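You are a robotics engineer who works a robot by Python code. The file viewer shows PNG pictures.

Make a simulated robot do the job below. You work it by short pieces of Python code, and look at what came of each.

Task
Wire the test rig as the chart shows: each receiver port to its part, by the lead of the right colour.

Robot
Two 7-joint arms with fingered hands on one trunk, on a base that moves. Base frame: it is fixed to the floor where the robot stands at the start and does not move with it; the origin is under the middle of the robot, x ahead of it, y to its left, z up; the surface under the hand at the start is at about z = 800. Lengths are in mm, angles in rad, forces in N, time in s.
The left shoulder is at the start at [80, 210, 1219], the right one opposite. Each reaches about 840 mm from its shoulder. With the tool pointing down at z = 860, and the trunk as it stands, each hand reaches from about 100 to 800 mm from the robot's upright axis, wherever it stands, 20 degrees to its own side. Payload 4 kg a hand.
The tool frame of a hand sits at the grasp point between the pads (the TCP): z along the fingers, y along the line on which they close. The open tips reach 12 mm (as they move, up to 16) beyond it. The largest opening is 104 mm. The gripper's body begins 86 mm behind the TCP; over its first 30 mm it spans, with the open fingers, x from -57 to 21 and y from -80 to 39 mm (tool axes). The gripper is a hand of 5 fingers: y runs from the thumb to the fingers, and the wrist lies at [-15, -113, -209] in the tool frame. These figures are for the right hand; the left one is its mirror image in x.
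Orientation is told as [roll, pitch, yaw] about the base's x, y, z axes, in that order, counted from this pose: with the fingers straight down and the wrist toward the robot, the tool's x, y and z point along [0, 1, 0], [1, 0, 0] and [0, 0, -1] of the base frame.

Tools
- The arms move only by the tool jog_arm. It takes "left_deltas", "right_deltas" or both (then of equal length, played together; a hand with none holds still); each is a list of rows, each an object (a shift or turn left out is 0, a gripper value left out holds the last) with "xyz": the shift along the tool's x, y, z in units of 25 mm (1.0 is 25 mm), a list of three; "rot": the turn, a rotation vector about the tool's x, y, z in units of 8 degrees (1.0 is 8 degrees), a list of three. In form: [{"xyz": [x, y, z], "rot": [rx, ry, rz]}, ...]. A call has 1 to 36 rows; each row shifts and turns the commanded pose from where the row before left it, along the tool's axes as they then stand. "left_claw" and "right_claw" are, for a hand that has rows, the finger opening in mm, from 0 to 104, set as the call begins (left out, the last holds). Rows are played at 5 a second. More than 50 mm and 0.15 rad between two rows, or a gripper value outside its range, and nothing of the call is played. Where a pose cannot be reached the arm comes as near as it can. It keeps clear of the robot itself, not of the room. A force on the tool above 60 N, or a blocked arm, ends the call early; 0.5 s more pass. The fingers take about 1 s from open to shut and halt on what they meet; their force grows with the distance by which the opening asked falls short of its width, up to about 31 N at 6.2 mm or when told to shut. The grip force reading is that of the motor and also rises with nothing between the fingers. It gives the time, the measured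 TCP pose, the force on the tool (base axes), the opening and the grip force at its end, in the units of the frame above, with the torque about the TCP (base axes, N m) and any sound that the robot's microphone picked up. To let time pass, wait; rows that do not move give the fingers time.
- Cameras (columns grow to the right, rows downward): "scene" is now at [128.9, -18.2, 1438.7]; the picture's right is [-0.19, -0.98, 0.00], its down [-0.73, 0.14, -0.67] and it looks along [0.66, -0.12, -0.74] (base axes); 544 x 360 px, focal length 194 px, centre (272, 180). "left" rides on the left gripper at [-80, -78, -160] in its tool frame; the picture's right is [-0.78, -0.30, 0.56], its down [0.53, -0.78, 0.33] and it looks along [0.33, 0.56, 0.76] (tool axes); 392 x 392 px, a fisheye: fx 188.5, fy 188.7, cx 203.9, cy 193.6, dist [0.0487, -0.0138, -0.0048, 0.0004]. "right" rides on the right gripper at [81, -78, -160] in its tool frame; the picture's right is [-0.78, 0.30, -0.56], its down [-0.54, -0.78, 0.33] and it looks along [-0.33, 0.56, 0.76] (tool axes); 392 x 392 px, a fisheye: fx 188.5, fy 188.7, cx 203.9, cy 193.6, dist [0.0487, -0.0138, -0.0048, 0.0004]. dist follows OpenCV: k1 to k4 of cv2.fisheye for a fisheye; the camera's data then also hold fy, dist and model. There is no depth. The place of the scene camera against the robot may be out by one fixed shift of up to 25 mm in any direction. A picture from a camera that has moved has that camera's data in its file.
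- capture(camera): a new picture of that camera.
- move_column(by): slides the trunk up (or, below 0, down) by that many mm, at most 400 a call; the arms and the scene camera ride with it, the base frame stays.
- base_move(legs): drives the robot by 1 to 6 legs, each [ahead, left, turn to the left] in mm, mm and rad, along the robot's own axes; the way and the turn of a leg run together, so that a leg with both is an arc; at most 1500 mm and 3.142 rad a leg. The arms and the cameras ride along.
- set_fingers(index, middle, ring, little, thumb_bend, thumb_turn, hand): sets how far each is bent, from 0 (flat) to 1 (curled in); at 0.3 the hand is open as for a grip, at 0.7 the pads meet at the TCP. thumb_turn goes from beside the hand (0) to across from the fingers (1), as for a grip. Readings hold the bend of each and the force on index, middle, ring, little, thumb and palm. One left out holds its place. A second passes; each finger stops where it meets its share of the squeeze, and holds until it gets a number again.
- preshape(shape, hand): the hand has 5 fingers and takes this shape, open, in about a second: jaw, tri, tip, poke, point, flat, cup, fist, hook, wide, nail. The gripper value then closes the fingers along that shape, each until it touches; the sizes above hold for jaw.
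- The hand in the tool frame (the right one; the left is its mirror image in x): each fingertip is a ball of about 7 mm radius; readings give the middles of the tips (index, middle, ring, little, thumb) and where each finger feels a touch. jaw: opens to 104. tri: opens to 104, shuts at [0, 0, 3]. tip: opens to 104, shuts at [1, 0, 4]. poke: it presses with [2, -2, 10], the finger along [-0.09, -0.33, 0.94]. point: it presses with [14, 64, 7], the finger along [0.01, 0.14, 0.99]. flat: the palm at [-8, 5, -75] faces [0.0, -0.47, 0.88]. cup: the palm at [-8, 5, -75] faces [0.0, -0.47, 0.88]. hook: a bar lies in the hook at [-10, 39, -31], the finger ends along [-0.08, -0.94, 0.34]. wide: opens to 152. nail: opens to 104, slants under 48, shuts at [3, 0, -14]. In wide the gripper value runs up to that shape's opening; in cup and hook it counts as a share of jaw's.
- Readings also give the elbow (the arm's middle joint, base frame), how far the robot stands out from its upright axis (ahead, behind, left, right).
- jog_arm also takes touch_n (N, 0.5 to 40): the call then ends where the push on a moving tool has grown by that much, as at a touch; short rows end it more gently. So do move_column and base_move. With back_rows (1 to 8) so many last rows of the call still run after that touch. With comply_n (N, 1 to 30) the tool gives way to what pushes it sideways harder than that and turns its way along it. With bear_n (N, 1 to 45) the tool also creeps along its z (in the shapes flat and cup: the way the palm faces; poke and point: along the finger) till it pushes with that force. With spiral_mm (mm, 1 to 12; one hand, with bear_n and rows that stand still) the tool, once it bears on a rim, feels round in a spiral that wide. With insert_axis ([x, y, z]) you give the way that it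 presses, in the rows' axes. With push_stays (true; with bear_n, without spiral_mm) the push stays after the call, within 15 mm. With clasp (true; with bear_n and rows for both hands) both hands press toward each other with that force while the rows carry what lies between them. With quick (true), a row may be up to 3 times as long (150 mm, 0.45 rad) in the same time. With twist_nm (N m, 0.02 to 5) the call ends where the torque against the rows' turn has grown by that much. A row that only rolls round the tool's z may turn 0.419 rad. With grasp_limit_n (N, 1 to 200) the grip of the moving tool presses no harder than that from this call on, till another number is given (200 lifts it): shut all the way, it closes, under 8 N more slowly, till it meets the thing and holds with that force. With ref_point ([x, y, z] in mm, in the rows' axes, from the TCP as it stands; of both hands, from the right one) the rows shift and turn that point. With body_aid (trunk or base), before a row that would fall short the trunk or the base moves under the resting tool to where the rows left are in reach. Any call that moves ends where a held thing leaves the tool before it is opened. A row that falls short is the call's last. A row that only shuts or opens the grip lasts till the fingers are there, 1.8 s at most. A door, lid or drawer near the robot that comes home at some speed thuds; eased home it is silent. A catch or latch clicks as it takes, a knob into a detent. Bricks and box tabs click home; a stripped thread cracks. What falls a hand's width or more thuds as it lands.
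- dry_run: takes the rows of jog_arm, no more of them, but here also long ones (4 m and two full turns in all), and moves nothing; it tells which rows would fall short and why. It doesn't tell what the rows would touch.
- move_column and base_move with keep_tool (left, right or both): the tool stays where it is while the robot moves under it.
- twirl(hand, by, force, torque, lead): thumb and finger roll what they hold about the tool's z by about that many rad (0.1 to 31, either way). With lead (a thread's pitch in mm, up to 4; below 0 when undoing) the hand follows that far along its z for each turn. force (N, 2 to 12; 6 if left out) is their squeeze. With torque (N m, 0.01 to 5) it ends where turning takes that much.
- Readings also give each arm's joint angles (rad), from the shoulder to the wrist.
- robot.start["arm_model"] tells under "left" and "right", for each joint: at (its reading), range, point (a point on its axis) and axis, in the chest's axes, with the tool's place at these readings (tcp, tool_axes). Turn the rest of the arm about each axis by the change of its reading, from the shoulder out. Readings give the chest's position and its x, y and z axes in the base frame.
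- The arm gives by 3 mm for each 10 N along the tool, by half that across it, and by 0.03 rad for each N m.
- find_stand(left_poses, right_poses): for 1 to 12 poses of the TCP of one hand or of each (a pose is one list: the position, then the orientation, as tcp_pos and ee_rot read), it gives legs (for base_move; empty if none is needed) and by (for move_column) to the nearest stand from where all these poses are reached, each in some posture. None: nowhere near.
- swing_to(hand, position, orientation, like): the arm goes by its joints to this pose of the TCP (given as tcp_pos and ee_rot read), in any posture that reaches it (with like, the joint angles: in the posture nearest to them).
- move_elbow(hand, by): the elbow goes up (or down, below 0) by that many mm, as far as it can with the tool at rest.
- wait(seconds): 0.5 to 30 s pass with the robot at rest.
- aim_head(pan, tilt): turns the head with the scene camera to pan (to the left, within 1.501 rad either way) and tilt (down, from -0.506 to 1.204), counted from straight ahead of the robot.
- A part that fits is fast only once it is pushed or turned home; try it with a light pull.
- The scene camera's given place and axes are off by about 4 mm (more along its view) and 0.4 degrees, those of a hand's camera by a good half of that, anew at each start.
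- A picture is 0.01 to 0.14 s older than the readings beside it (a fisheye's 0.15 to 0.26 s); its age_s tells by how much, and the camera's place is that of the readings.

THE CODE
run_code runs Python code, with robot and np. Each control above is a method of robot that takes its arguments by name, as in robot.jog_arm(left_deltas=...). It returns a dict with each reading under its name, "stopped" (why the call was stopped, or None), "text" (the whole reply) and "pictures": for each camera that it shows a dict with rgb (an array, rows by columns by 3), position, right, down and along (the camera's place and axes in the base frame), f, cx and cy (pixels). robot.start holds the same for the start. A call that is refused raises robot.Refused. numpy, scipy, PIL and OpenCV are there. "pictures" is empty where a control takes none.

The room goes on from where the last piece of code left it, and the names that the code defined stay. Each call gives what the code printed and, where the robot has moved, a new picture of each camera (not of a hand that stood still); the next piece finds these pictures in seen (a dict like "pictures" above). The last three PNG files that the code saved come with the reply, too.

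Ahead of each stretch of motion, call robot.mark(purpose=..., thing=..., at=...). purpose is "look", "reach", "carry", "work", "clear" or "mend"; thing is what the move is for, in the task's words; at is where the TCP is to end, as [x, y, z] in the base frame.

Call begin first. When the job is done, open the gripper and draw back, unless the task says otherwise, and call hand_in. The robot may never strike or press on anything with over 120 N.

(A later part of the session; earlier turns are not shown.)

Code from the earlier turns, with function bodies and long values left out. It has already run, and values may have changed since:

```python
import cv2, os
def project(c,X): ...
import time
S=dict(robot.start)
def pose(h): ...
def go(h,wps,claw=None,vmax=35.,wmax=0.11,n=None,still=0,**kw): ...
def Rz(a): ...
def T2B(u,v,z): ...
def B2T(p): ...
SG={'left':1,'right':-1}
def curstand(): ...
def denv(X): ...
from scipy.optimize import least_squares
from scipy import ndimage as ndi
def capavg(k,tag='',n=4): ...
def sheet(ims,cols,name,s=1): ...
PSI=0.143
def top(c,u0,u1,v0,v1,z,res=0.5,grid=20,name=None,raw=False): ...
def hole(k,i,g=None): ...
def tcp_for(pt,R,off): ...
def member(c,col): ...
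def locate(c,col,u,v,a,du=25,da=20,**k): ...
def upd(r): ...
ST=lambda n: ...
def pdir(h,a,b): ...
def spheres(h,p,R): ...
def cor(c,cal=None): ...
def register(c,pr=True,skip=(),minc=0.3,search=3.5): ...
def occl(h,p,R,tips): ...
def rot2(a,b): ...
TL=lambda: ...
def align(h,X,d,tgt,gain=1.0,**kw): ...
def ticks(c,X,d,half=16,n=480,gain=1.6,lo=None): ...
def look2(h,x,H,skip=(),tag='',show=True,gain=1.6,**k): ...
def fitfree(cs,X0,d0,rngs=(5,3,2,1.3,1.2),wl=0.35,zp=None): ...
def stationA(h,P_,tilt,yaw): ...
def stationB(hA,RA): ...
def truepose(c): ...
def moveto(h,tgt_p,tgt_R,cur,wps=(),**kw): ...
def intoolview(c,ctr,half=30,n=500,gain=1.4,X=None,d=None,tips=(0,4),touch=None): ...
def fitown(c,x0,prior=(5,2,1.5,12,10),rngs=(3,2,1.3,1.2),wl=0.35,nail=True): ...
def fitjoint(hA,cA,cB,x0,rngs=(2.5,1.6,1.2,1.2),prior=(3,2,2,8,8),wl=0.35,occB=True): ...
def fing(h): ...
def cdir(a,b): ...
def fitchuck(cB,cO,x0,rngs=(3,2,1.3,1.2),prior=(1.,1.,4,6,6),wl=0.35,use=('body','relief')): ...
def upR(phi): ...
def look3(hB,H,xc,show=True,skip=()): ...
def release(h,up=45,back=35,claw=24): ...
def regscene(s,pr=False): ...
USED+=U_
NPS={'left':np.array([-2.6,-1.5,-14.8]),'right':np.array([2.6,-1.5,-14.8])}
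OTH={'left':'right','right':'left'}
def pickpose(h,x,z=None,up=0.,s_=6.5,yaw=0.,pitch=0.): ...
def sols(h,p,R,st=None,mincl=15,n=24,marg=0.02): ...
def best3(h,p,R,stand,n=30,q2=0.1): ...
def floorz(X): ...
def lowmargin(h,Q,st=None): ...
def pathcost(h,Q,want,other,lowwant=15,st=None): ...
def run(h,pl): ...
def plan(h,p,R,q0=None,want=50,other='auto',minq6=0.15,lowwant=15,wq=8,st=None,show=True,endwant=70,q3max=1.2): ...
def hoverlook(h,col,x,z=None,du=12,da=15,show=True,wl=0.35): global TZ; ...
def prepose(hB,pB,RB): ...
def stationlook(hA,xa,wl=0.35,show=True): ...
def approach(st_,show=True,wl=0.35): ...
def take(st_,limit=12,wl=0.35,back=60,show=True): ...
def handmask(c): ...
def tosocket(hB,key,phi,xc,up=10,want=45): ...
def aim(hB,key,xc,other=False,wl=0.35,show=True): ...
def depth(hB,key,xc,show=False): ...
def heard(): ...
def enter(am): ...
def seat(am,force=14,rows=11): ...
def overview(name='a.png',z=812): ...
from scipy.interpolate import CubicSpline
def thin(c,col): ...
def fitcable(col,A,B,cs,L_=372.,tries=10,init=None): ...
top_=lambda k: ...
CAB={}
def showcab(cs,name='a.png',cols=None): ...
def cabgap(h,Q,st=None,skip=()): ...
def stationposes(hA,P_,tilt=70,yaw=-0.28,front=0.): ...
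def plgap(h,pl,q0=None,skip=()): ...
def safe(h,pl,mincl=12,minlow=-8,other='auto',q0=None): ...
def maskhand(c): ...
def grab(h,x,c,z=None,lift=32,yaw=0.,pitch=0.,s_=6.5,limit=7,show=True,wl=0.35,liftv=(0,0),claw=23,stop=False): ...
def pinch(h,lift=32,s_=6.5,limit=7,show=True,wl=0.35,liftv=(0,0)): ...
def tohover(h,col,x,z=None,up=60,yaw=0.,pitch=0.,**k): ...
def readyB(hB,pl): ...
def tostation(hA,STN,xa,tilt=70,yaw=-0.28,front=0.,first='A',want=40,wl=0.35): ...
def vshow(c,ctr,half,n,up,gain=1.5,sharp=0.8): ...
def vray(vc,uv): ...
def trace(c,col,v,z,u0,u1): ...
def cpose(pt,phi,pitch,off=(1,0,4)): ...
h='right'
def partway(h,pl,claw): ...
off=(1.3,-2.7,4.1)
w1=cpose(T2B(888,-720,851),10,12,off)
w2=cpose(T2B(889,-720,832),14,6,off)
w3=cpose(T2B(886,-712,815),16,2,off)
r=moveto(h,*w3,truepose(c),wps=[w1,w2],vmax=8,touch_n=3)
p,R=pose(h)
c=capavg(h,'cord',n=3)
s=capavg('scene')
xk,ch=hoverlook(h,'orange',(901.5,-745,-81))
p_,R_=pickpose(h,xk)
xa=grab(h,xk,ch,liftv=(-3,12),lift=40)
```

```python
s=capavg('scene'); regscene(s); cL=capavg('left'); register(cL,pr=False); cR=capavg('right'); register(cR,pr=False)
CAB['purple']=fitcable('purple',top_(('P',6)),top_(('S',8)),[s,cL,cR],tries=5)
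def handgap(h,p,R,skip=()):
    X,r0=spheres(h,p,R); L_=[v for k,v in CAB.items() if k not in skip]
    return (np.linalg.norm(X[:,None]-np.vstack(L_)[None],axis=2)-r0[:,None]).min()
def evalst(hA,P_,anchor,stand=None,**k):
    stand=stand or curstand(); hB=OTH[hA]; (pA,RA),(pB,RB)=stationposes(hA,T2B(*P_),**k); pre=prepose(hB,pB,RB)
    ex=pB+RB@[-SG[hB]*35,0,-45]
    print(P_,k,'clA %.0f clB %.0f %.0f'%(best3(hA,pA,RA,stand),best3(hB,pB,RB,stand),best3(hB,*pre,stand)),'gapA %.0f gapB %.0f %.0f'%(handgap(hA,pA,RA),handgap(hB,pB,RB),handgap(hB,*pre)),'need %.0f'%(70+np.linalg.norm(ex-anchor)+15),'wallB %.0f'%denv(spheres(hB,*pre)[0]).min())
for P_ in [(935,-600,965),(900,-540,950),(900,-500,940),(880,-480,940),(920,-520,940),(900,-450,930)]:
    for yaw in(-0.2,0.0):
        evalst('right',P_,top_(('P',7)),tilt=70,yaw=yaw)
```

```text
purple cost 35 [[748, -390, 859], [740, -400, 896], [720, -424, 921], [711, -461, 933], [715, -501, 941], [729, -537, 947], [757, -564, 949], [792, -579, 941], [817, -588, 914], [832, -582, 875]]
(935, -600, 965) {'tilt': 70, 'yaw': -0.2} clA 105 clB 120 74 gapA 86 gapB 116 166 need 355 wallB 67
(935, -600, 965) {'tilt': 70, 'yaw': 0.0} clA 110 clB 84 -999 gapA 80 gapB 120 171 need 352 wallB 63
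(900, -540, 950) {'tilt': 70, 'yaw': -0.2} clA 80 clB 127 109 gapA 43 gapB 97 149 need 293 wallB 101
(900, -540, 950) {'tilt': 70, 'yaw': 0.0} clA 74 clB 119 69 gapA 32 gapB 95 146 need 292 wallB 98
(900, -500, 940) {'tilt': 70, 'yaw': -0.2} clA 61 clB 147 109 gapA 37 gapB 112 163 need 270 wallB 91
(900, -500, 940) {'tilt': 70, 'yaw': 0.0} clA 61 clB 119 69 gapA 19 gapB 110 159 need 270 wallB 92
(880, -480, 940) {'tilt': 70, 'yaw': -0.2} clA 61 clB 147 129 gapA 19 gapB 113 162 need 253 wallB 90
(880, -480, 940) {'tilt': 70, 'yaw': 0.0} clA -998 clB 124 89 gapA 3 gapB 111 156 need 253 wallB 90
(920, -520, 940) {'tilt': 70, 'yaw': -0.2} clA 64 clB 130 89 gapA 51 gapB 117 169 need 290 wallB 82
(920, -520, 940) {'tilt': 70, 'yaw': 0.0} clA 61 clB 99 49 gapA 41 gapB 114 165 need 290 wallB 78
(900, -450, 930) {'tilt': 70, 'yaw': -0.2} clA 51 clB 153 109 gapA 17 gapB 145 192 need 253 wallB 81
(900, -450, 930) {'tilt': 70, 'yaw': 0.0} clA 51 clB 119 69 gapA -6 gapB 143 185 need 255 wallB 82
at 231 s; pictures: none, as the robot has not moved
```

```python
st_=tostation('right',T2B(910,-535,945),xa,tilt=70,yaw=-0.2,first='B')
```

```text
direct q [ 0.02  1.06 -1.45  0.83  2.13 -0.85 -1.39] E [ 687. -175. 1191.] cl [83. 89. 93. 97. 98. 93. 88. 83.] low [ 19.  28.  37.  48.  58.  69.  80. 123.] [[808.0, -451.0, 899.0], [848.0, -468.0, 914.0], [886.0, -484.0, 932.0], [923.0, -497.0, 950.0]]
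   cable gap [ 40.  74.  79. 102. 128. 158.]
left at [ 954.2 -508.3  965.9] elbow [ 683. -175. 1178.] dq 0.11 []
via [ 1.74  1.2  -2.42  1.63  0.05 -0.    1.71] q [ 1.56  0.87 -2.26  1.39 -0.09  0.52  2.08] E [ 653. -911. 1157.] cl [117. 126. 135. 135. 130. 111.  67.  28.] low [25. 35. 32. 27. 28. 34. 38. 43.] [[907.0, -737.0, 840.0], [915.0, -717.0, 859.0], [912.0, -697.0, 881.0], [924.0, -615.0, 899.0], [916.0, -544.0, 924.0]]
   cable gap [ 84.  95. 108. 122. 127. 120.  92.  70.  55.  51.  48.]
right at [ 909.3 -523.6  932.6] elbow [ 653. -910. 1160.] dq 0.05 []
right tips [4.1, 9.6, -13.5]  [3.0, -12.8, -14.9] touch [[2.7, 4.6, -13.1], None, None, None, [3.7, -6.9, -13.5]] ff [5.4, 0.0, 0.0, 0.1, 5.2, 0.1] w 7.8 gf 6.9 F [0.3, 0.3, 0.2]
own [ 11.64  -1.58 -12.26  -5.52   1.07] sd [0.5 0.5 0.9 6.3 3.2] rms 0.12
joint [ 12.98  -3.11 -15.09   0.6    3.72] sd [0.2 0.1 0.2 1.  0.6] rms 0.19
holes 5 3 in B [-49.87   6.42  21.43] [ 0.07 -0.01  1.  ]
at 236 s; pictures: scene, right, left, a.png
```

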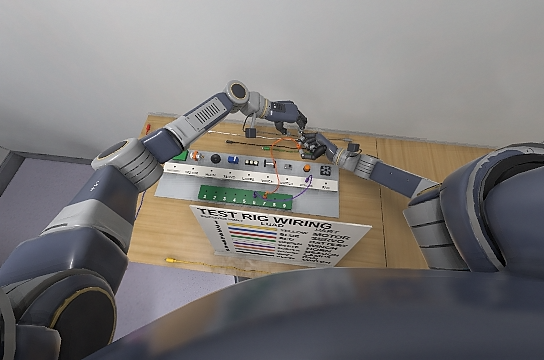

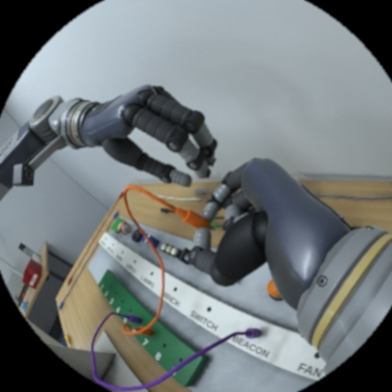

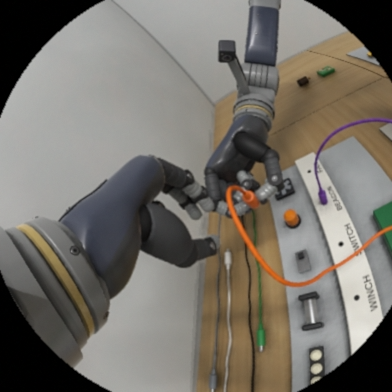

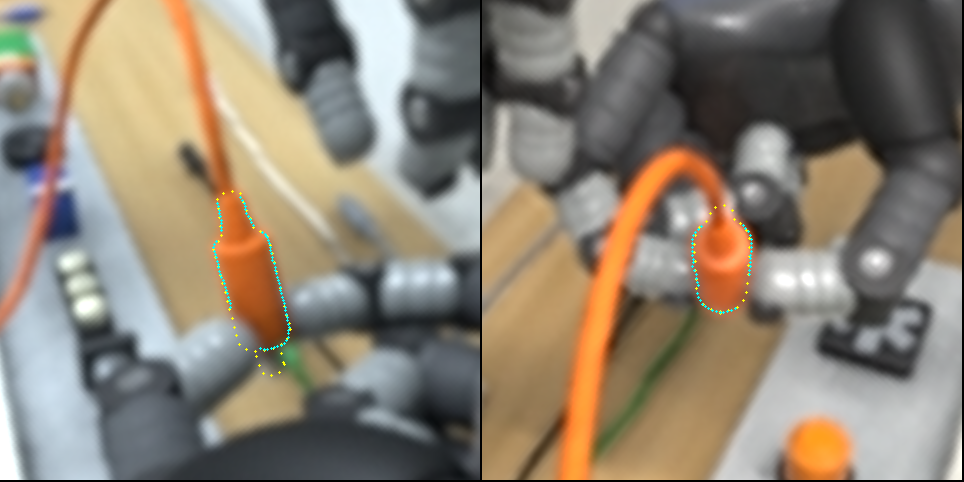

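```python
st_=approach(st_); xc=take(st_)
```

```text
joint [ 12.52  -3.08 -14.6   -2.62   8.96] sd [0.2 0.2 0.2 1.1 0.9] rms 0.31
in B [ 0.11  1.59 11.35] [0.1  0.05 0.99] ffA [5.3, 0.1, 0.0, 0.0, 5.3, 0.1] ffB [0.0, 0.0, 0.1, 0.0, 0.0, 0.0] elbow [ 656. -151. 1167.]
err [-0.55 -0.6   0.89]
left tips [-7.5, 9.1, 3.7] [8.6, 8.1, 3.4] [-0.1, -9.5, 3.2] touch [[-4.4, 6.3, 4.3], [5.0, 4.6, 5.7], None, None, [1.1, -3.9, 1.5]] ff [4.0, 4.9, 0.1, 0.0, 7.3, 0.1] w 4.1 gf 8.8 F [0.68, -0.41, 1.13]
left tips [-7.5, 9.1, 3.7] [8.6, 8.1, 3.4] [-0.4, -10.0, 2.8] touch [[-5.6, 6.0, 3.9], [4.7, 5.0, 5.3], None, None, [0.7, -3.7, 1.0]] ff [4.8, 6.3, 0.0, 0.0, 8.6, 0.0] w 4.3 gf 9.4 F [-0.8, 0.2, -0.7]
chuck [ 0.48  1.55 10.21  1.59  3.32] sd [0.2 0.2 0.2 1.2 1.4] rms 0.28 tip in tool [ 1.03  2.71 30.17]
at 243 s; pictures: scene, right, left, a.png, b.png
```

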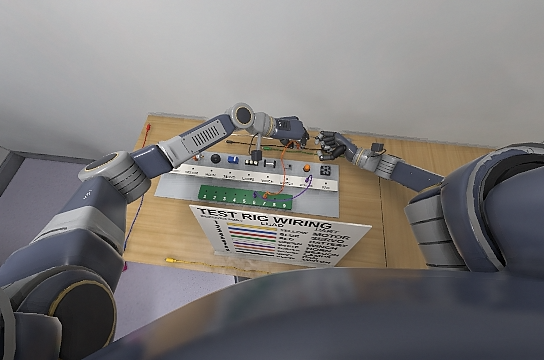

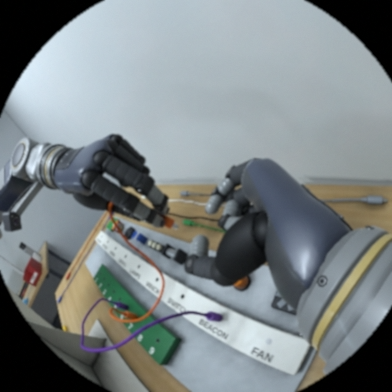

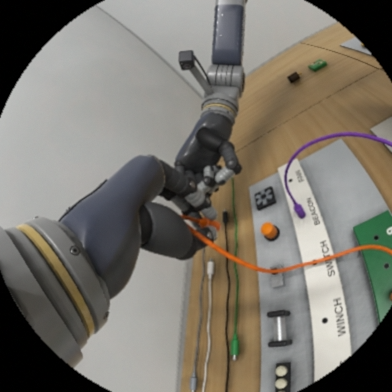

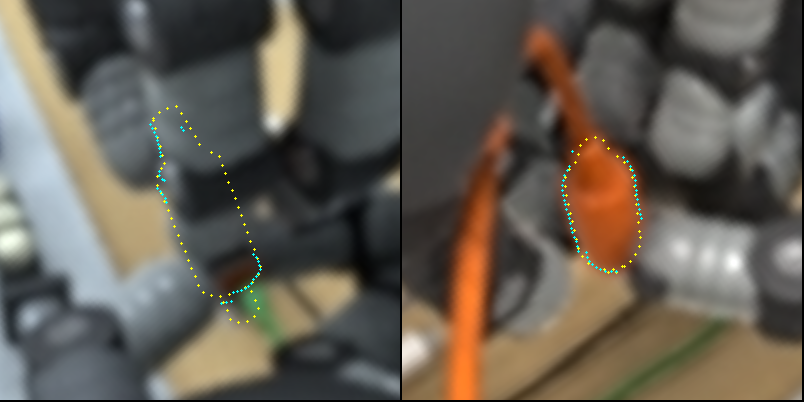

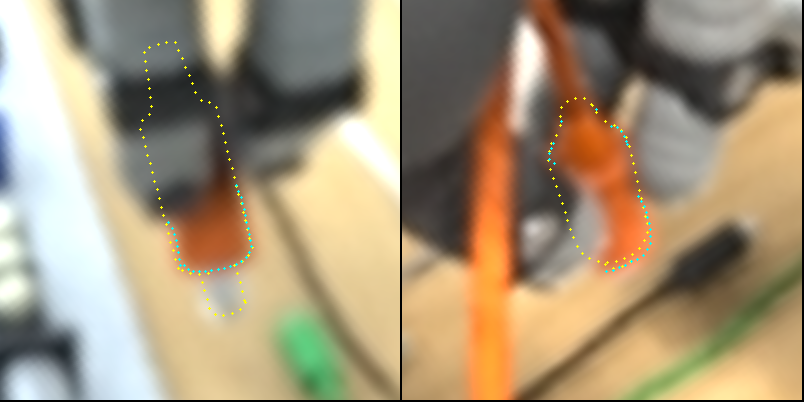

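```python
xc=xc+[-0.4,0,0,-1,0]; tipc=xc[:3]+TL()*cdir(*xc[3:])
for phi in (-70,-85):
    R=upR(phi); pl=plan('left',tcp_for(hole('S',5)+[0,0,10],R,tipc),R,want=45); plgap('left',pl)
am=tosocket('left',('S',5),-85,xc)
```

```text
direct q [ 0.6   1.   -1.9   1.33  1.62 -0.7  -0.98] E [ 586.  -67. 1183.] cl [51. 69. 76. 80. 83. 84. 86. 89.] low [83. 69. 56. 43. 31. 19.  7. -4.] [[899.0, -499.0, 945.0], [889.0, -460.0, 924.0], [875.0, -422.0, 904.0], [856.0, -385.0, 884.0]]
   cable gap [105. 111. 123. 111.  97.  86.]
direct q [ 0.51  1.01 -1.83  1.2   1.78 -0.89 -1.33] E [ 605.  -80. 1183.] cl [51. 68. 77. 82. 87. 92. 95. 99.] low [83. 69. 55. 42. 29. 17.  6. -4.] [[898.0, -500.0, 944.0], [887.0, -463.0, 923.0], [873.0, -425.0, 902.0], [856.0, -387.0, 883.0]]
   cable gap [105. 108. 117. 115.  99.  82.]
direct q [ 0.51  1.01 -1.83  1.2   1.78 -0.89 -1.33] E [ 605.  -80. 1183.] cl [51. 68. 77. 82. 87. 92. 95. 99.] low [83. 69. 55. 42. 29. 17.  6. -4.] [[898.0, -500.0, 944.0], [887.0, -463.0, 923.0], [873.0, -425.0, 902.0], [856.0, -387.0, 883.0]]
left at [ 833.3 -352.   864.4] elbow [ 594.  -81. 1172.] dq 0.08 []
left tips [-9.1, 8.2, 3.4] [8.6, 8.1, 3.4] [-1.3, -8.9, 1.4] touch [[-5.5, 4.9, 3.8], [5.1, 4.8, 4.9], None, None, [-0.4, -4.5, 1.6]] ff [5.8, 7.1, 0.0, 0.1, 10.8, 0.1] w 3.7 gf 12.2 F [-0.5, -0.3, -0.6]
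left holes ['S3', 'S4', 'S6', 'S7', 'S9', 'P1', 'P4', 'P5', 'P9'] err [0.09 0.13 0.04 0.03 0.14 0.15 0.08 0.05 0.08] shift [ 0.1  0.4 -0.9] [ 0.1 -0.   0.6]
chuck [-0.17  0.73 11.19 -3.85 -0.99] sd [0.6 0.6 1.3 1.9 1.9] rms 0.29 tip in tool [-1.52  0.38 31.14]
tip-hole: kept [-1.02  0.4   9.71] refit [-3.03  2.55  8.74] axis [-0.07  0.01 -1.  ] hole seen off [-0.25  0.44  0.  ] 0.72
at 245 s; pictures: scene, left, a.png
```

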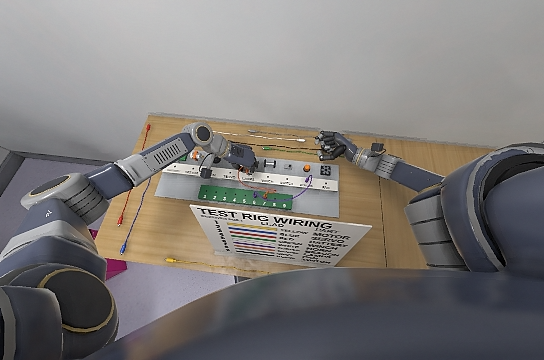

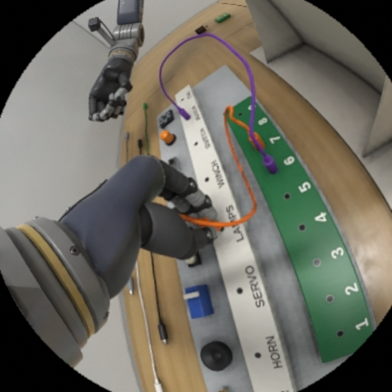

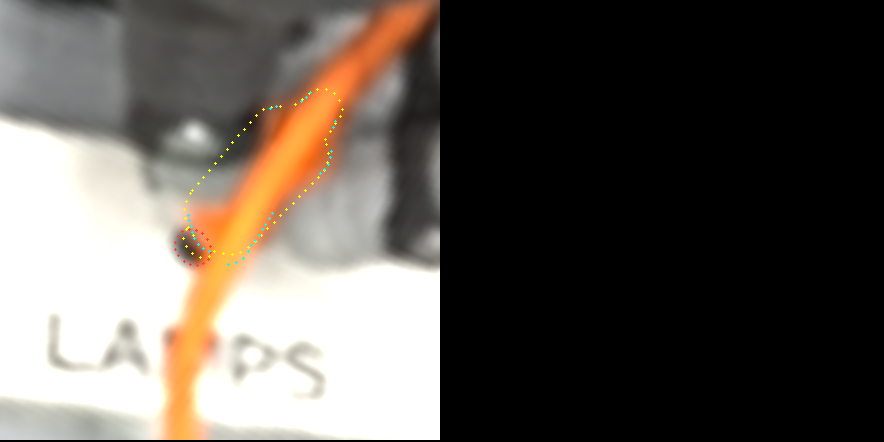

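```python
am['xc']=xc.copy(); am['err']=T2B(-1.4,0.8,9.7); t=enter(am)
if t[2]<-1.5: ok,t=seat(am)
fing('left')
```

```text
tip-hole [ 1.09 -0.65 -2.31] holes 9 F [0.6, -0.5, -0.2] ff [6.2, 7.9, 0.0, 0.1, 10.3, 0.0] [] | stopped in row 6 (left hand): the force on the tool changed by as much as was asked; the commanded pose now lies on the row's line, as far along as the tool got
tip-hole [ 0.69 -1.2  -9.41] holes 9 F [0.33, -0.42, 10.18] ff [8.6, 9.9, 0.0, 0.0, 13.6, 0.0] ['heard: snap'] | None
left tips [-9.1, 8.2, 3.4] [8.9, 7.3, 4.0] [-1.3, -8.9, 1.4] touch [[-6.0, 5.6, 4.4], [5.2, 5.5, 6.2], None, None, [-0.9, -4.7, 1.9]] ff [8.6, 9.9, 0.0, 0.0, 13.6, 0.0] w 4.2 gf 12.0 F [0.33, -0.42, 10.18]
at 250 s; pictures: scene, left
```

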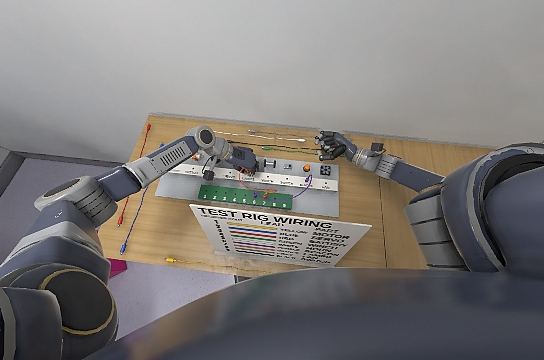

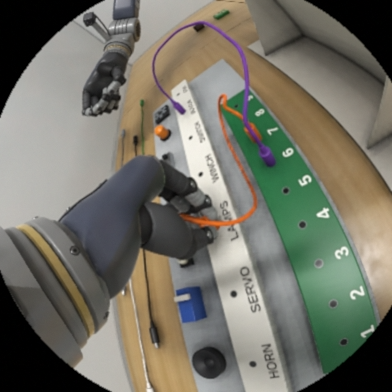

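```python
USED.append(('S',5)); release('left'); s=overview('a.png')
cL=capavg('left'); register(cL,pr=False); cR=capavg('right'); register(cR,pr=False)
CAB['orange']=fitcable('orange',top_(('P',7)),top_(('S',5)),[s,cL,cR],tries=8)
def showcab(cs,cols=None,half=200,ctr=(800,-430,880),name='b.png',n=600):
    ims=[]
    for c_ in cs:
        im,vc=vshow(c_,T2B(*ctr),half,n,(0,0,1) if c_['cam']!='scene' else tuple(Rz(PSI)[:,0]),1.2,0.0)
        for k,P_ in CAB.items():
            if cols and k not in cols: continue
            for q in project(vc,P_[::2]): cv2.circle(im,(int(q[0]),int(q[1])),2,(0,255,255),-1)
        ims.append(im)
    sheet(ims,len(ims),name)
showcab([s,cL,cR])
```

```text
orange cost 93 [[748, -428, 859], [759, -462, 867], [757, -451, 883], [754, -440, 856], [751, -427, 827], [744, -420, 847], [754, -443, 873], [776, -417, 885], [796, -378, 883], [828, -354, 871]]
at 252 s; pictures: scene, left, a.png, b.png
```

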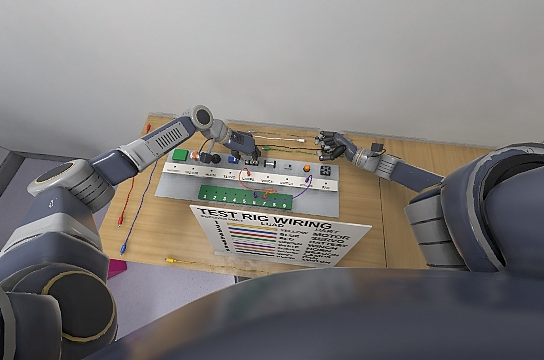

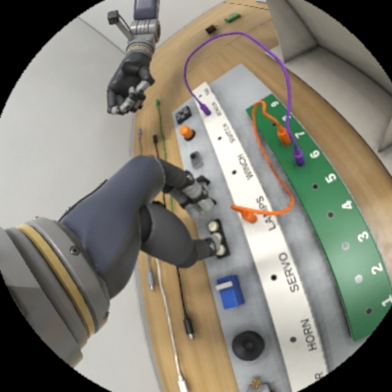

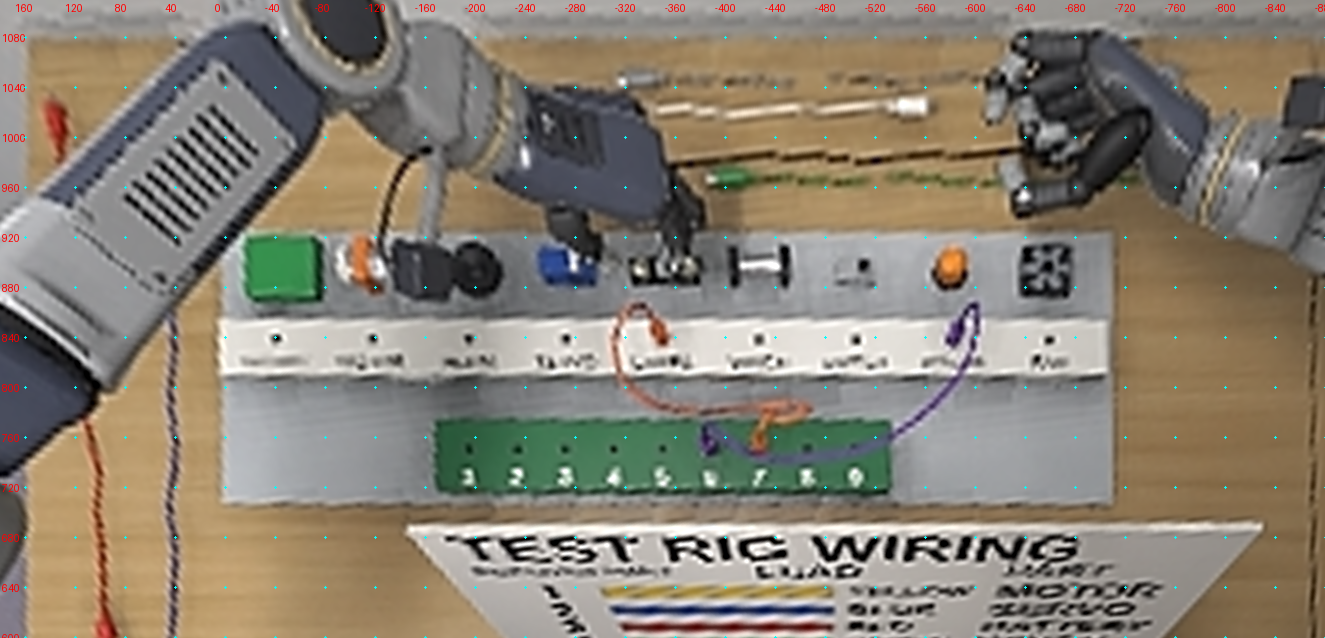

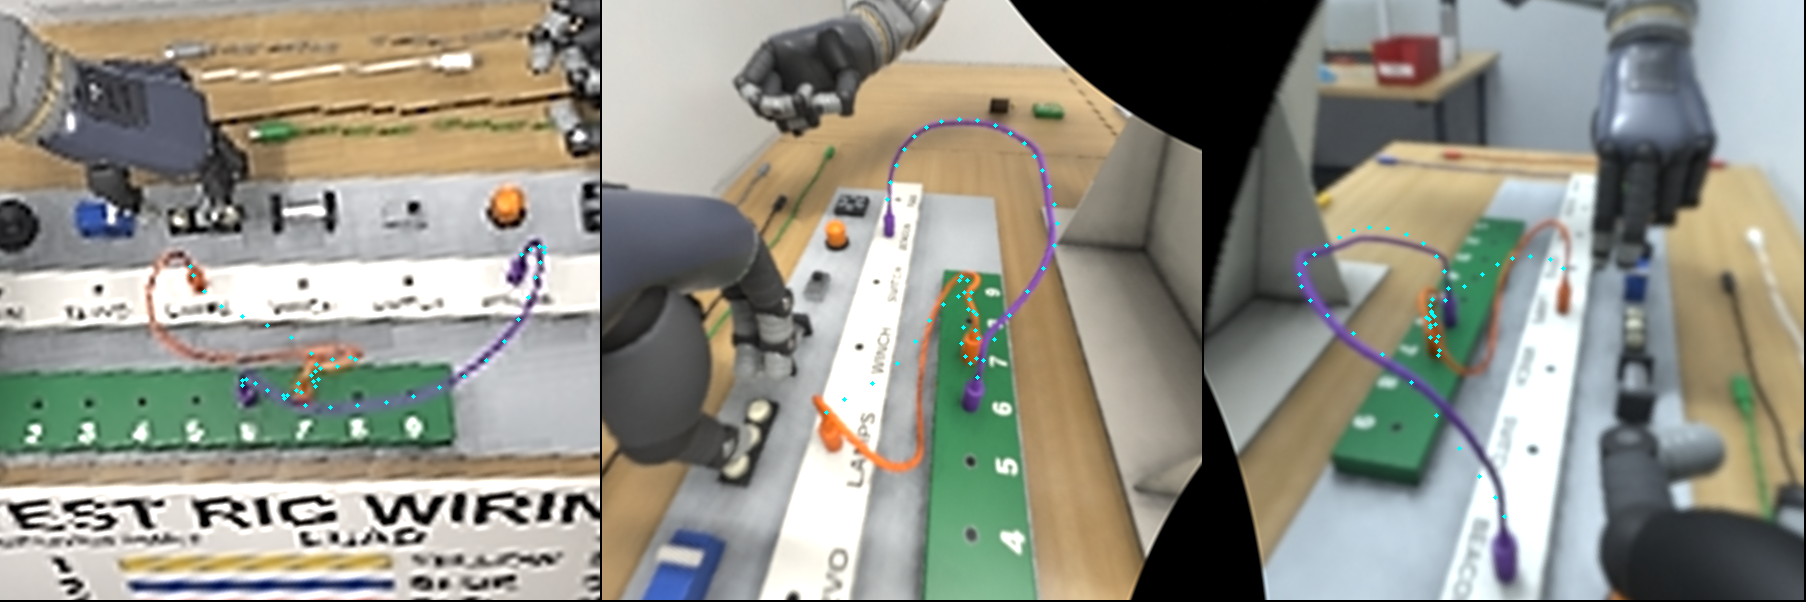

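```python
def fitcab2(col,pts,cs,L_=372.,nk=13):
    """pts: rough polyline in table coordinates, from plug top to plug top"""
    P0=np.array([T2B(*q) if len(q)==3 else top_(q) for q in pts]); sg=np.r_[0,np.cumsum(np.linalg.norm(np.diff(P0,axis=0),axis=1))]; t=np.linspace(0,1,nk); tt=np.linspace(0,1,48)
    K=np.stack([np.interp(t,sg/sg[-1],P0[:,i]) for i in range(3)],1); A,B=P0[0],P0[-1]
    DT=[ndi.distance_transform_edt(member(c_,col)<0.35) for c_ in cs]; C2=[cor(c_) for c_ in cs]
    def curve(x): return CubicSpline(t,np.vstack([A,x.reshape(-1,3),B]),bc_type=((1,np.array([0,0,L_])),(1,np.array([0,0,-L_]))))(tt)
    def res(x):
        P_=curve(x); r_=[]
        for D_,c2 in zip(DT,C2):
            uv=project(c2,P_); ok=(uv[:,0]>0)&(uv[:,1]>0)&(uv[:,0]<D_.shape[1]-1)&(uv[:,1]<D_.shape[0]-1)
            v=ndi.map_coordinates(D_,[uv[:,1],uv[:,0]],order=1,mode='nearest')*np.linalg.norm(P_-c2['position'],axis=1)/190
            r_.append(np.sqrt(np.log1p((np.where(ok,v,6)/6)**2)))
        sg=np.linalg.norm(np.diff(P_,axis=0),axis=1)
        return np.r_[np.concatenate(r_),(sg-L_/47)*0.4,np.diff(P_,2,axis=0).ravel()*0.15,(x-K[1:-1].ravel())/40]
    sol=least_squares(res,K[1:-1].ravel(),max_nfev=40); P_=curve(sol.x); print(col,'cost %.0f'%sol.cost,B2T(P_[::4]).round().astype(int).tolist()); return P_
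CAB['orange']=fitcab2('orange',[('P',7),(755,-445,882),(765,-467,865),(772,-450,835),(778,-400,830),(778,-345,850),(795,-318,885),(820,-330,905),(832,-348,885),('S',5)],[s,cL,cR])
showcab([s,cL,cR],['orange'])
for c_ in (s,):
    xb,_=locate(c_,'black',993,-660,-90,du=12,da=12); 
h='right'; p_,R_=pickpose(h,(993,-660,-90)); sols(h,p_,R_)
top(cL,900,1100,-720,-200,807,0.5,20,'a.png');
```

```text
orange cost 84 [[748, -428, 859], [753, -442, 879], [762, -466, 875], [770, -455, 850], [777, -426, 846], [798, -395, 851], [824, -366, 852], [835, -345, 839], [832, -355, 827], [832, -355, 851], [835, -345, 834], [831, -361, 848]]
black search [ 988.5 -648.  -102. ] 0.46 fit [ 989.15 -647.77 -101.53] 0.52
    [ 0.96  1.17 -2.48  1.33  0.1  -0.63  2.01] cl 80 E [ 809. -857. 1238.]
    [ 1.09  1.06 -2.33  1.33  0.12 -0.64  1.74] cl 80 E [ 773. -877. 1206.]
    [ 1.22  0.94 -2.19  1.33  0.12 -0.66  1.47] cl 80 E [ 733. -884. 1172.]
    [ 1.33  0.8  -2.05  1.33  0.12 -0.68  1.21] cl 80 E [ 694. -877. 1137.]
    [ 1.43  0.65 -1.92  1.33  0.11 -0.7   0.96] cl 74 E [ 658. -857. 1105.]
    [ 1.51  0.5  -1.79  1.33  0.09 -0.72  0.72] cl 44 E [ 627. -825. 1078.]
at 252 s; pictures: b.png, a.png
```

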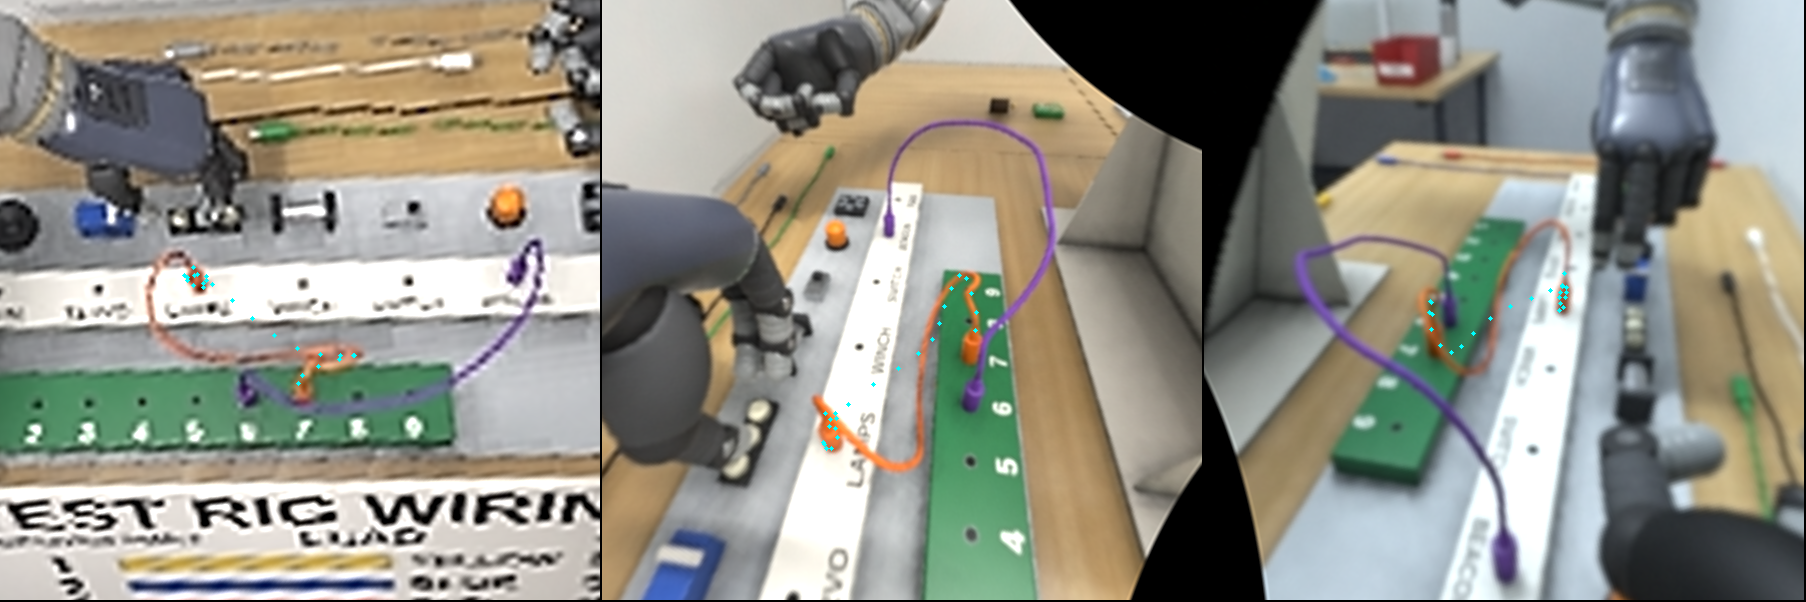

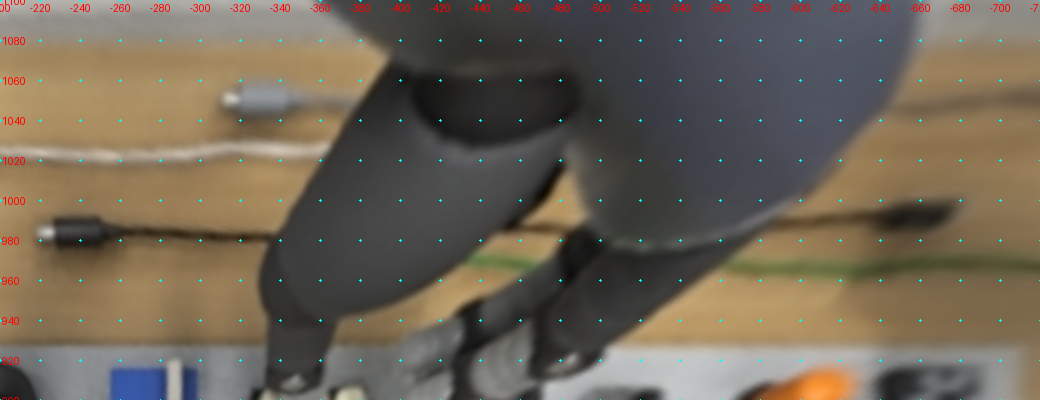

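```python
def poly(pts,n=48):
    P0=np.array([T2B(*q) if len(q)==3 else top_(q) for q in pts]); sg=np.r_[0,np.cumsum(np.linalg.norm(np.diff(P0,axis=0),axis=1))]
    return CubicSpline(sg/sg[-1],P0)(np.linspace(0,1,n))
CAB['orange']=poly([('P',7),(755,-445,882),(765,-467,865),(772,-450,835),(778,-400,828),(780,-350,840),(795,-320,870),(818,-328,898),(831,-346,885),('S',5)])
showcab([s,cL,cR],['orange'],name='c.png')
xk,ch=tohover('right','black',(993,-660,-90))
```

```text
direct q [ 1.16  1.19 -2.28  1.54  0.25 -0.74  1.63] E [ 769. -899. 1240.] cl [ 94. 108.  97.  82.  70.  62.  56.  53.] low [48. 53. 34. 26. 16. 22. 31. 40.] [[931.0, -586.0, 916.0], [958.0, -596.0, 885.0], [978.0, -614.0, 863.0], [990.0, -639.0, 852.0]]
   cable gap [ 59.  70.  87. 104. 114. 109.]
right at [ 993.9 -669.2  853.8] elbow [ 758. -904. 1227.] dq 0.06 []
black search [ 991.5 -663.   -90. ] 0.68 fit [ 991.99 -663.61  -88.45] 0.12
at 255 s; pictures: scene, right, c.png, a.png
```

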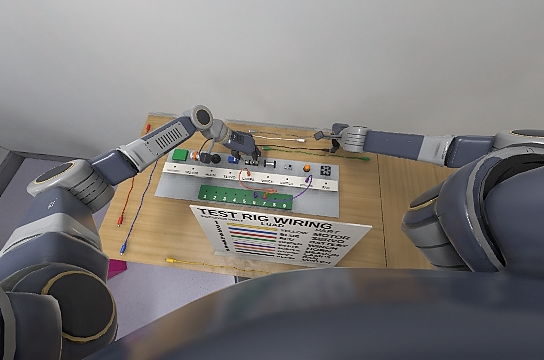

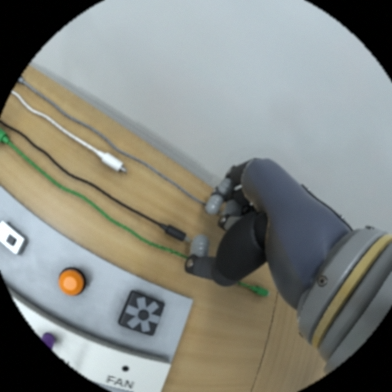

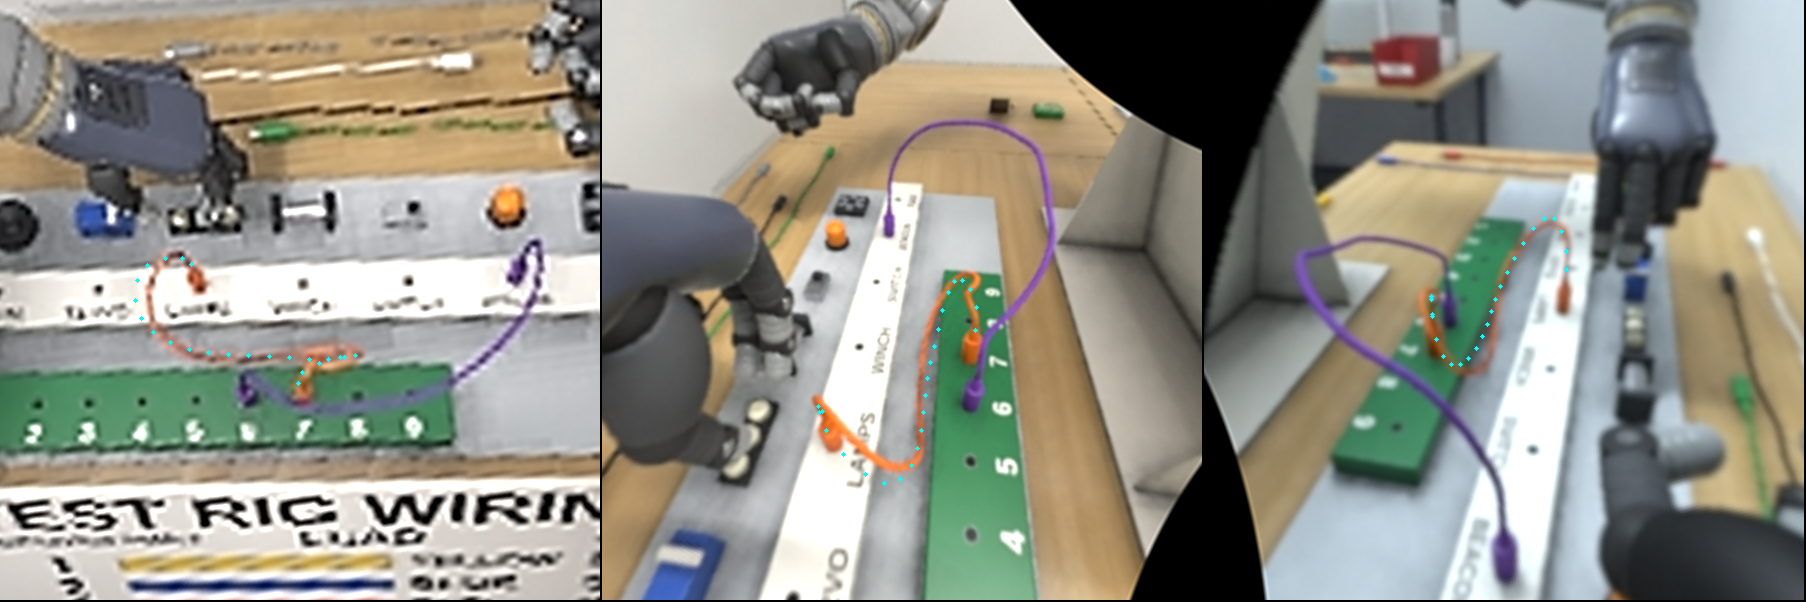

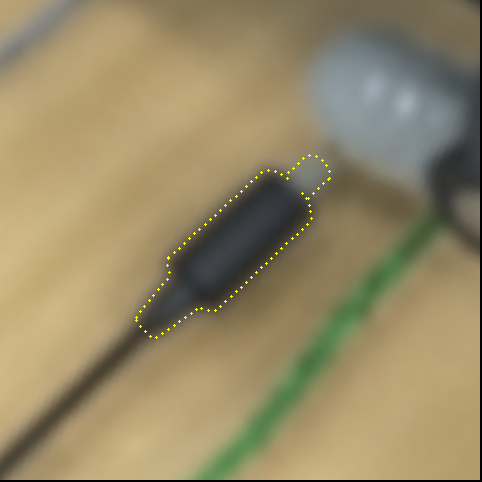

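```python
xa=grab('right',xk,ch,claw=21,liftv=(0,6)); print(xa)
for P_ in [(910,-535,945),(920,-520,940),(930,-500,935)]: evalst('right',P_,T2B(984,-262,807),tilt=70,yaw=-0.2)
```

```text
down [1012.69 -668.44  807.93  977.24 -671.1   808.98] [0.0, 0.0, 0.0, 0.1, 0.0, 0.1] [-0.47, -0.23, 2.5]
shut [8.0, 0.0, 0.0, 0.1, 8.3, 0.0] 5.9
right tips [4.0, 8.6, -12.3]  [3.5, -12.5, -14.7] touch [[3.1, 4.2, -12.0], None, None, None, [3.1, -8.1, -13.4]] ff [6.9, 0.2, 0.1, 0.1, 6.9, 0.1] w 5.4 gf 7.0 F [-0.2, 0.2, -0.7]
own [ 10.06  -4.69 -15.3   -7.63  -3.08] sd [ 0.8  0.9  1.7 11.2  5.7] rms 0.46
[ 10.06  -4.69 -15.3   -7.63  -3.08]
(910, -535, 945) {'tilt': 70, 'yaw': -0.2} clA 73 clB 128 99 gapA 47 gapB 105 157 need 426 wallB 92
(920, -520, 940) {'tilt': 70, 'yaw': -0.2} clA 64 clB 130 89 gapA 51 gapB 117 167 need 409 wallB 82
(930, -500, 935) {'tilt': 70, 'yaw': -0.2} clA 56 clB 115 79 gapA 61 gapB 132 163 need 388 wallB 72
at 261 s; pictures: scene, right, b.png
```

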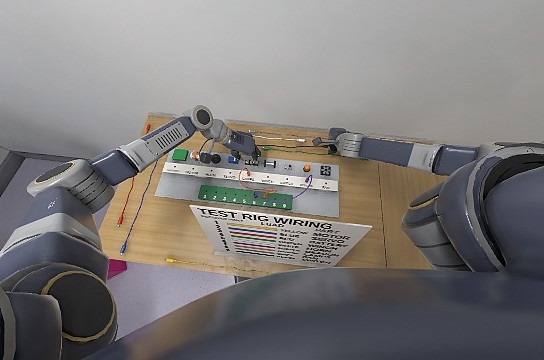

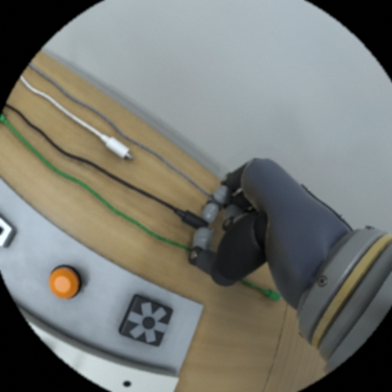

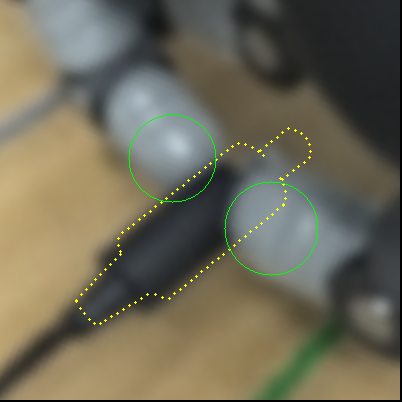

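```python
h='right'; c2=capavg(h,'held',n=8); ims=[]
for x0 in ([14,-2,-13,0,0],[12.5,-2,-13,0,0]):
    xa=fitown(c2,np.array(x0,float),prior=(2,1.,1.,10,8),wl=1.0); ims.append(intoolview(c2,NPS[h]-[SG[h]*7,0,0],X=xa[:3],d=pdir(h,*xa[3:]),n=500))
sheet(ims,2,'a.png'); fing(h)
```

```text
own [ 12.36  -2.29 -10.73  -1.68   1.23] sd [0.6 0.7 1.3 5.2 2.6] rms 0.15
own [ 12.28  -2.2  -10.57  -2.06   1.08] sd [0.6 0.6 1.2 5.1 2.6] rms 0.15
right tips [4.0, 8.6, -12.3]  [3.5, -12.5, -14.7] touch [[3.1, 4.2, -12.0], None, None, None, [3.1, -8.1, -13.4]] ff [6.9, 0.2, 0.1, 0.1, 6.9, 0.1] w 5.4 gf 7.0 F [-0.2, 0.2, -0.7]
at 261 s; pictures: a.png
```

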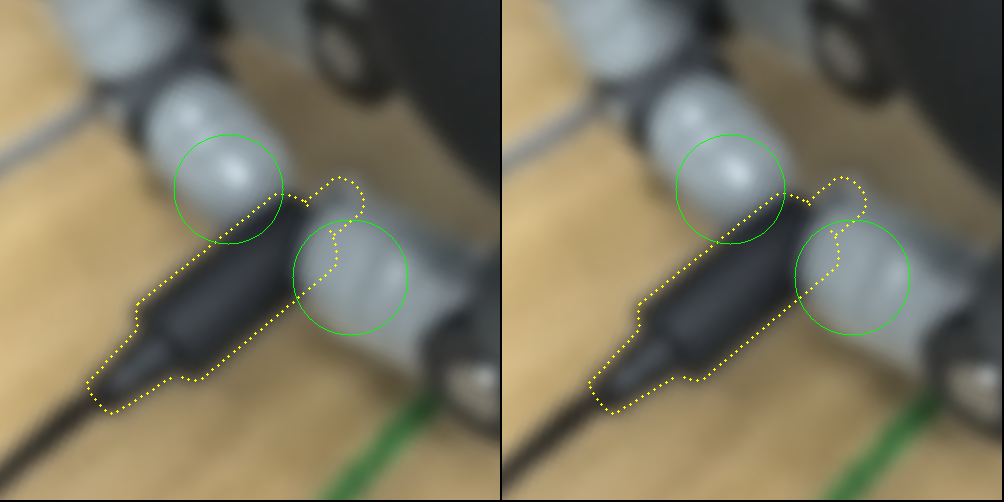

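```python
xa=np.array([13.2,-2.8,-12.5,-2,1])
for P_ in [(945,-500,935),(930,-480,930)]:
    for yaw in(-0.2,-0.1,0.0): evalst('right',P_,T2B(984,-262,807),tilt=70,yaw=yaw)
(pA,RA),(pB,RB)=stationposes('right',T2B(940,-490,935),70,-0.1,0); pre=prepose('left',pB,RB)
print(B2T(RA).T if 0 else [B2T(RA[:,i]).round(2) for i in range(3)],[B2T(RB[:,i]).round(2) for i in range(3)],B2T(pre[0]))
pl=plan('left',*pre,want=40); plgap('left',pl); pl=plan('right',pA,RA,want=40,other=('left',*pre)); plgap('right',pl)
for phi in(-135,-150,-165):
    R=upR(phi); print(phi); sols('left',tcp_for(hole('S',7),R,np.array([0,2,30.])),R)
```

```text
(945, -500, 935) {'tilt': 70, 'yaw': -0.2} clA 56 clB 110 64 gapA 74 gapB 143 168 need 384 wallB 57
(945, -500, 935) {'tilt': 70, 'yaw': -0.1} clA 56 clB 92 44 gapA 61 gapB 142 172 need 380 wallB 54
(945, -500, 935) {'tilt': 70, 'yaw': 0.0} clA 56 clB 74 -999 gapA 48 gapB 141 178 need 377 wallB 53
(930, -480, 930) {'tilt': 70, 'yaw': -0.2} clA 51 clB 119 79 gapA 51 gapB 122 153 need 370 wallB 72
(930, -480, 930) {'tilt': 70, 'yaw': -0.1} clA 51 clB 107 59 gapA 38 gapB 125 160 need 367 wallB 69
(930, -480, 930) {'tilt': 70, 'yaw': 0.0} clA 51 clB 89 -999 gapA 25 gapB 129 166 need 364 wallB 68
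[array([-0.03,  0.34,  0.94]), array([1. , 0.1, 0. ]), array([-0.09,  0.93, -0.34])] [array([1. , 0.1, 0. ]), array([ 0.09, -0.93,  0.34]), array([ 0.03, -0.34, -0.94])] [ 988.   -467.58  956.82]
direct q [-0.14  1.12 -1.35  0.39  2.27 -1.14 -1.7 ] E [ 709. -212. 1205.] cl [109. 112. 110. 103.  87.  72.  59.  48.] low [ 19.  24.  30.  38.  60. 101. 114. 126.] [[886.0, -355.0, 894.0], [916.0, -375.0, 906.0], [944.0, -402.0, 921.0], [968.0, -433.0, 938.0]]
   cable gap [ 30.  53.  82. 115. 145. 171.]
direct q [ 1.56  0.64 -2.08  1.34 -0.48  0.4   2.32] E [ 634. -862. 1103.] cl [57. 56. 57. 61. 68. 71. 51. 29.] low [ 6.  8. 12. 14. 15. 28. 39. 44.] [[995.0, -629.0, 830.0], [992.0, -580.0, 844.0], [983.0, -538.0, 867.0], [965.0, -504.0, 894.0]]
   cable gap [86. 93. 86. 77. 65. 53.]
-135
    [-0.39  1.2  -2.17  0.52  2.6  -1.2  -2.11] cl 104 E [ 734. -285. 1241.]
    [-0.36  1.14 -1.93  0.52  2.33 -1.24 -2.05] cl 89 E [ 726. -273. 1221.]
    [-0.34  1.08 -1.69  0.52  2.06 -1.3  -2.01] cl 68 E [ 715. -266. 1199.]
    [-0.34  1.01 -1.43  0.52  1.8  -1.36 -1.99] cl 46 E [ 702. -267. 1177.]
    [-0.36  0.95 -1.17  0.52  1.55 -1.43 -1.98] cl 25 E [ 689. -273. 1157.]
-150
    [-0.57  1.17 -2.3   0.27  2.72 -1.42 -2.35] cl 88 E [ 727. -334. 1234.]
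    [-0.54  1.14 -2.05  0.27  2.46 -1.44 -2.32] cl 88 E [ 724. -325. 1223.]
    [-0.53  1.11 -1.79  0.27  2.19 -1.46 -2.29] cl 78 E [ 719. -318. 1209.]
    [-0.53  1.08 -1.54  0.27  1.93 -1.49 -2.28] cl 64 E [ 712. -315. 1196.]
    [-0.53  1.04 -1.27  0.27  1.67 -1.53 -2.27] cl 51 E [ 704. -316. 1182.]
    [-0.55  1.01 -1.01  0.27  1.41 -1.56 -2.27] cl 38 E [ 696. -321. 1170.]
    [-0.58  0.98 -0.73  0.27  1.15 -1.59 -2.28] cl 26 E [ 687. -330. 1160.]
    [-0.61  0.96 -0.45  0.27  0.89 -1.62 -2.3 ] cl 16 E [ 679. -341. 1153.]
    [-0.8   1.    0.95  0.27 -0.42 -1.66 -2.46] cl 17 E [ 663. -410. 1168.]
-165
   none
at 261 s; pictures: none, as the robot has not moved
```

```python
def tostation(hA,STN,xa,tilt=70,yaw=-0.28,front=0.,first='A',want=40,wl=0.35,viaA=None,viaB=None):
    hB=OTH[hA]; (pA,RA),(pB,RB)=stationposes(hA,STN,tilt,yaw,front); pre=prepose(hB,pB,RB)
    def doB():
        robot.mark(purpose='reach',thing='the plug in the other hand',at=list(pB))
        if viaB is not None: p,R=pose(hB); go(hB,[(p+T2B(*viaB),R)],vmax=30)
        pl=safe(hB,plan(hB,*pre,want=want)); plgap(hB,pl)
        q_=S[hB+'_joint angles']; readyB(hB,pl)
        if q_!=S[hB+'_joint angles']:
            try: safe(hB,pl)
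            except AssertionError: pl=safe(hB,plan(hB,*pre,want=want))
        run(hB,pl)
    def doA():
        robot.mark(purpose='carry',thing='the plug, to the other hand',at=list(pA))
        if viaA is not None: p,R=pose(hA); go(hA,[(p+T2B(*viaA),R)],vmax=25)
        pl=safe(hA,plan(hA,pA,RA,want=want)); plgap(hA,pl); run(hA,pl)
    for f in((doB,doA) if first=='B' else (doA,doB)): f()
    fing(hA); return stationlook(hA,xa,wl=wl)
st_=tostation('right',T2B(932,-487,933),xa,tilt=70,yaw=-0.15,first='B',wl=1.0,viaA=(-48,55,35))
```

```text
direct q [-0.03  1.07 -1.34  0.57  2.17 -1.06 -1.6 ] E [ 693. -188. 1192.] cl [109. 111. 111. 104.  97.  88.  76.  65.] low [ 19.  26.  33.  41.  51.  88. 114. 124.] [[885.0, -358.0, 896.0], [913.0, -379.0, 909.0], [938.0, -404.0, 924.0], [961.0, -432.0, 939.0]]
   cable gap [ 30.  52.  80. 109. 136. 163.]
left at [ 979.4 -461.9  954.5] elbow [ 690. -188. 1180.] dq 0.13 []
via [ 1.32  1.15 -2.33  1.65 -0.16 -0.22  2.12] q [ 1.5   0.68 -2.11  1.33 -0.36  0.42  2.24] E [ 649. -869. 1112.] cl [106.  95.  94.  95.  78.  58.  42.  30.] low [ 9. 15. 25. 34. 39. 43. 49. 42.] [[950.0, -600.0, 868.0], [956.0, -573.0, 881.0], [937.0, -556.0, 896.0], [938.0, -513.0, 903.0], [935.0, -483.0, 916.0]]
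   cable gap [56. 62. 66. 68. 66. 61. 61. 63. 65. 61. 52.]
right at [ 932.2 -476.8  919.3] elbow [ 652. -877. 1116.] dq 0.09 []
right tips [4.2, 7.9, -13.4]  [3.5, -12.5, -14.7] touch [[3.0, 4.5, -12.4], None, None, None, [2.9, -7.8, -13.5]] ff [6.5, 0.0, 0.0, 0.0, 6.5, 0.1] w 5.3 gf 7.5 F [0.1, 0.1, -0.2]
own [12.23 -1.99 -9.9  -2.51  1.48] sd [0.7 0.8 1.5 6.4 3.2] rms 0.21
joint [ 13.3   -3.46 -12.45   1.09   2.29] sd [0.2 0.1 0.2 1.3 0.8] rms 0.25
holes 4 3 in B [-50.03   4.35  21.18] [ 0.04 -0.03  1.  ]
at 268 s; pictures: scene, right, left, a.png
```

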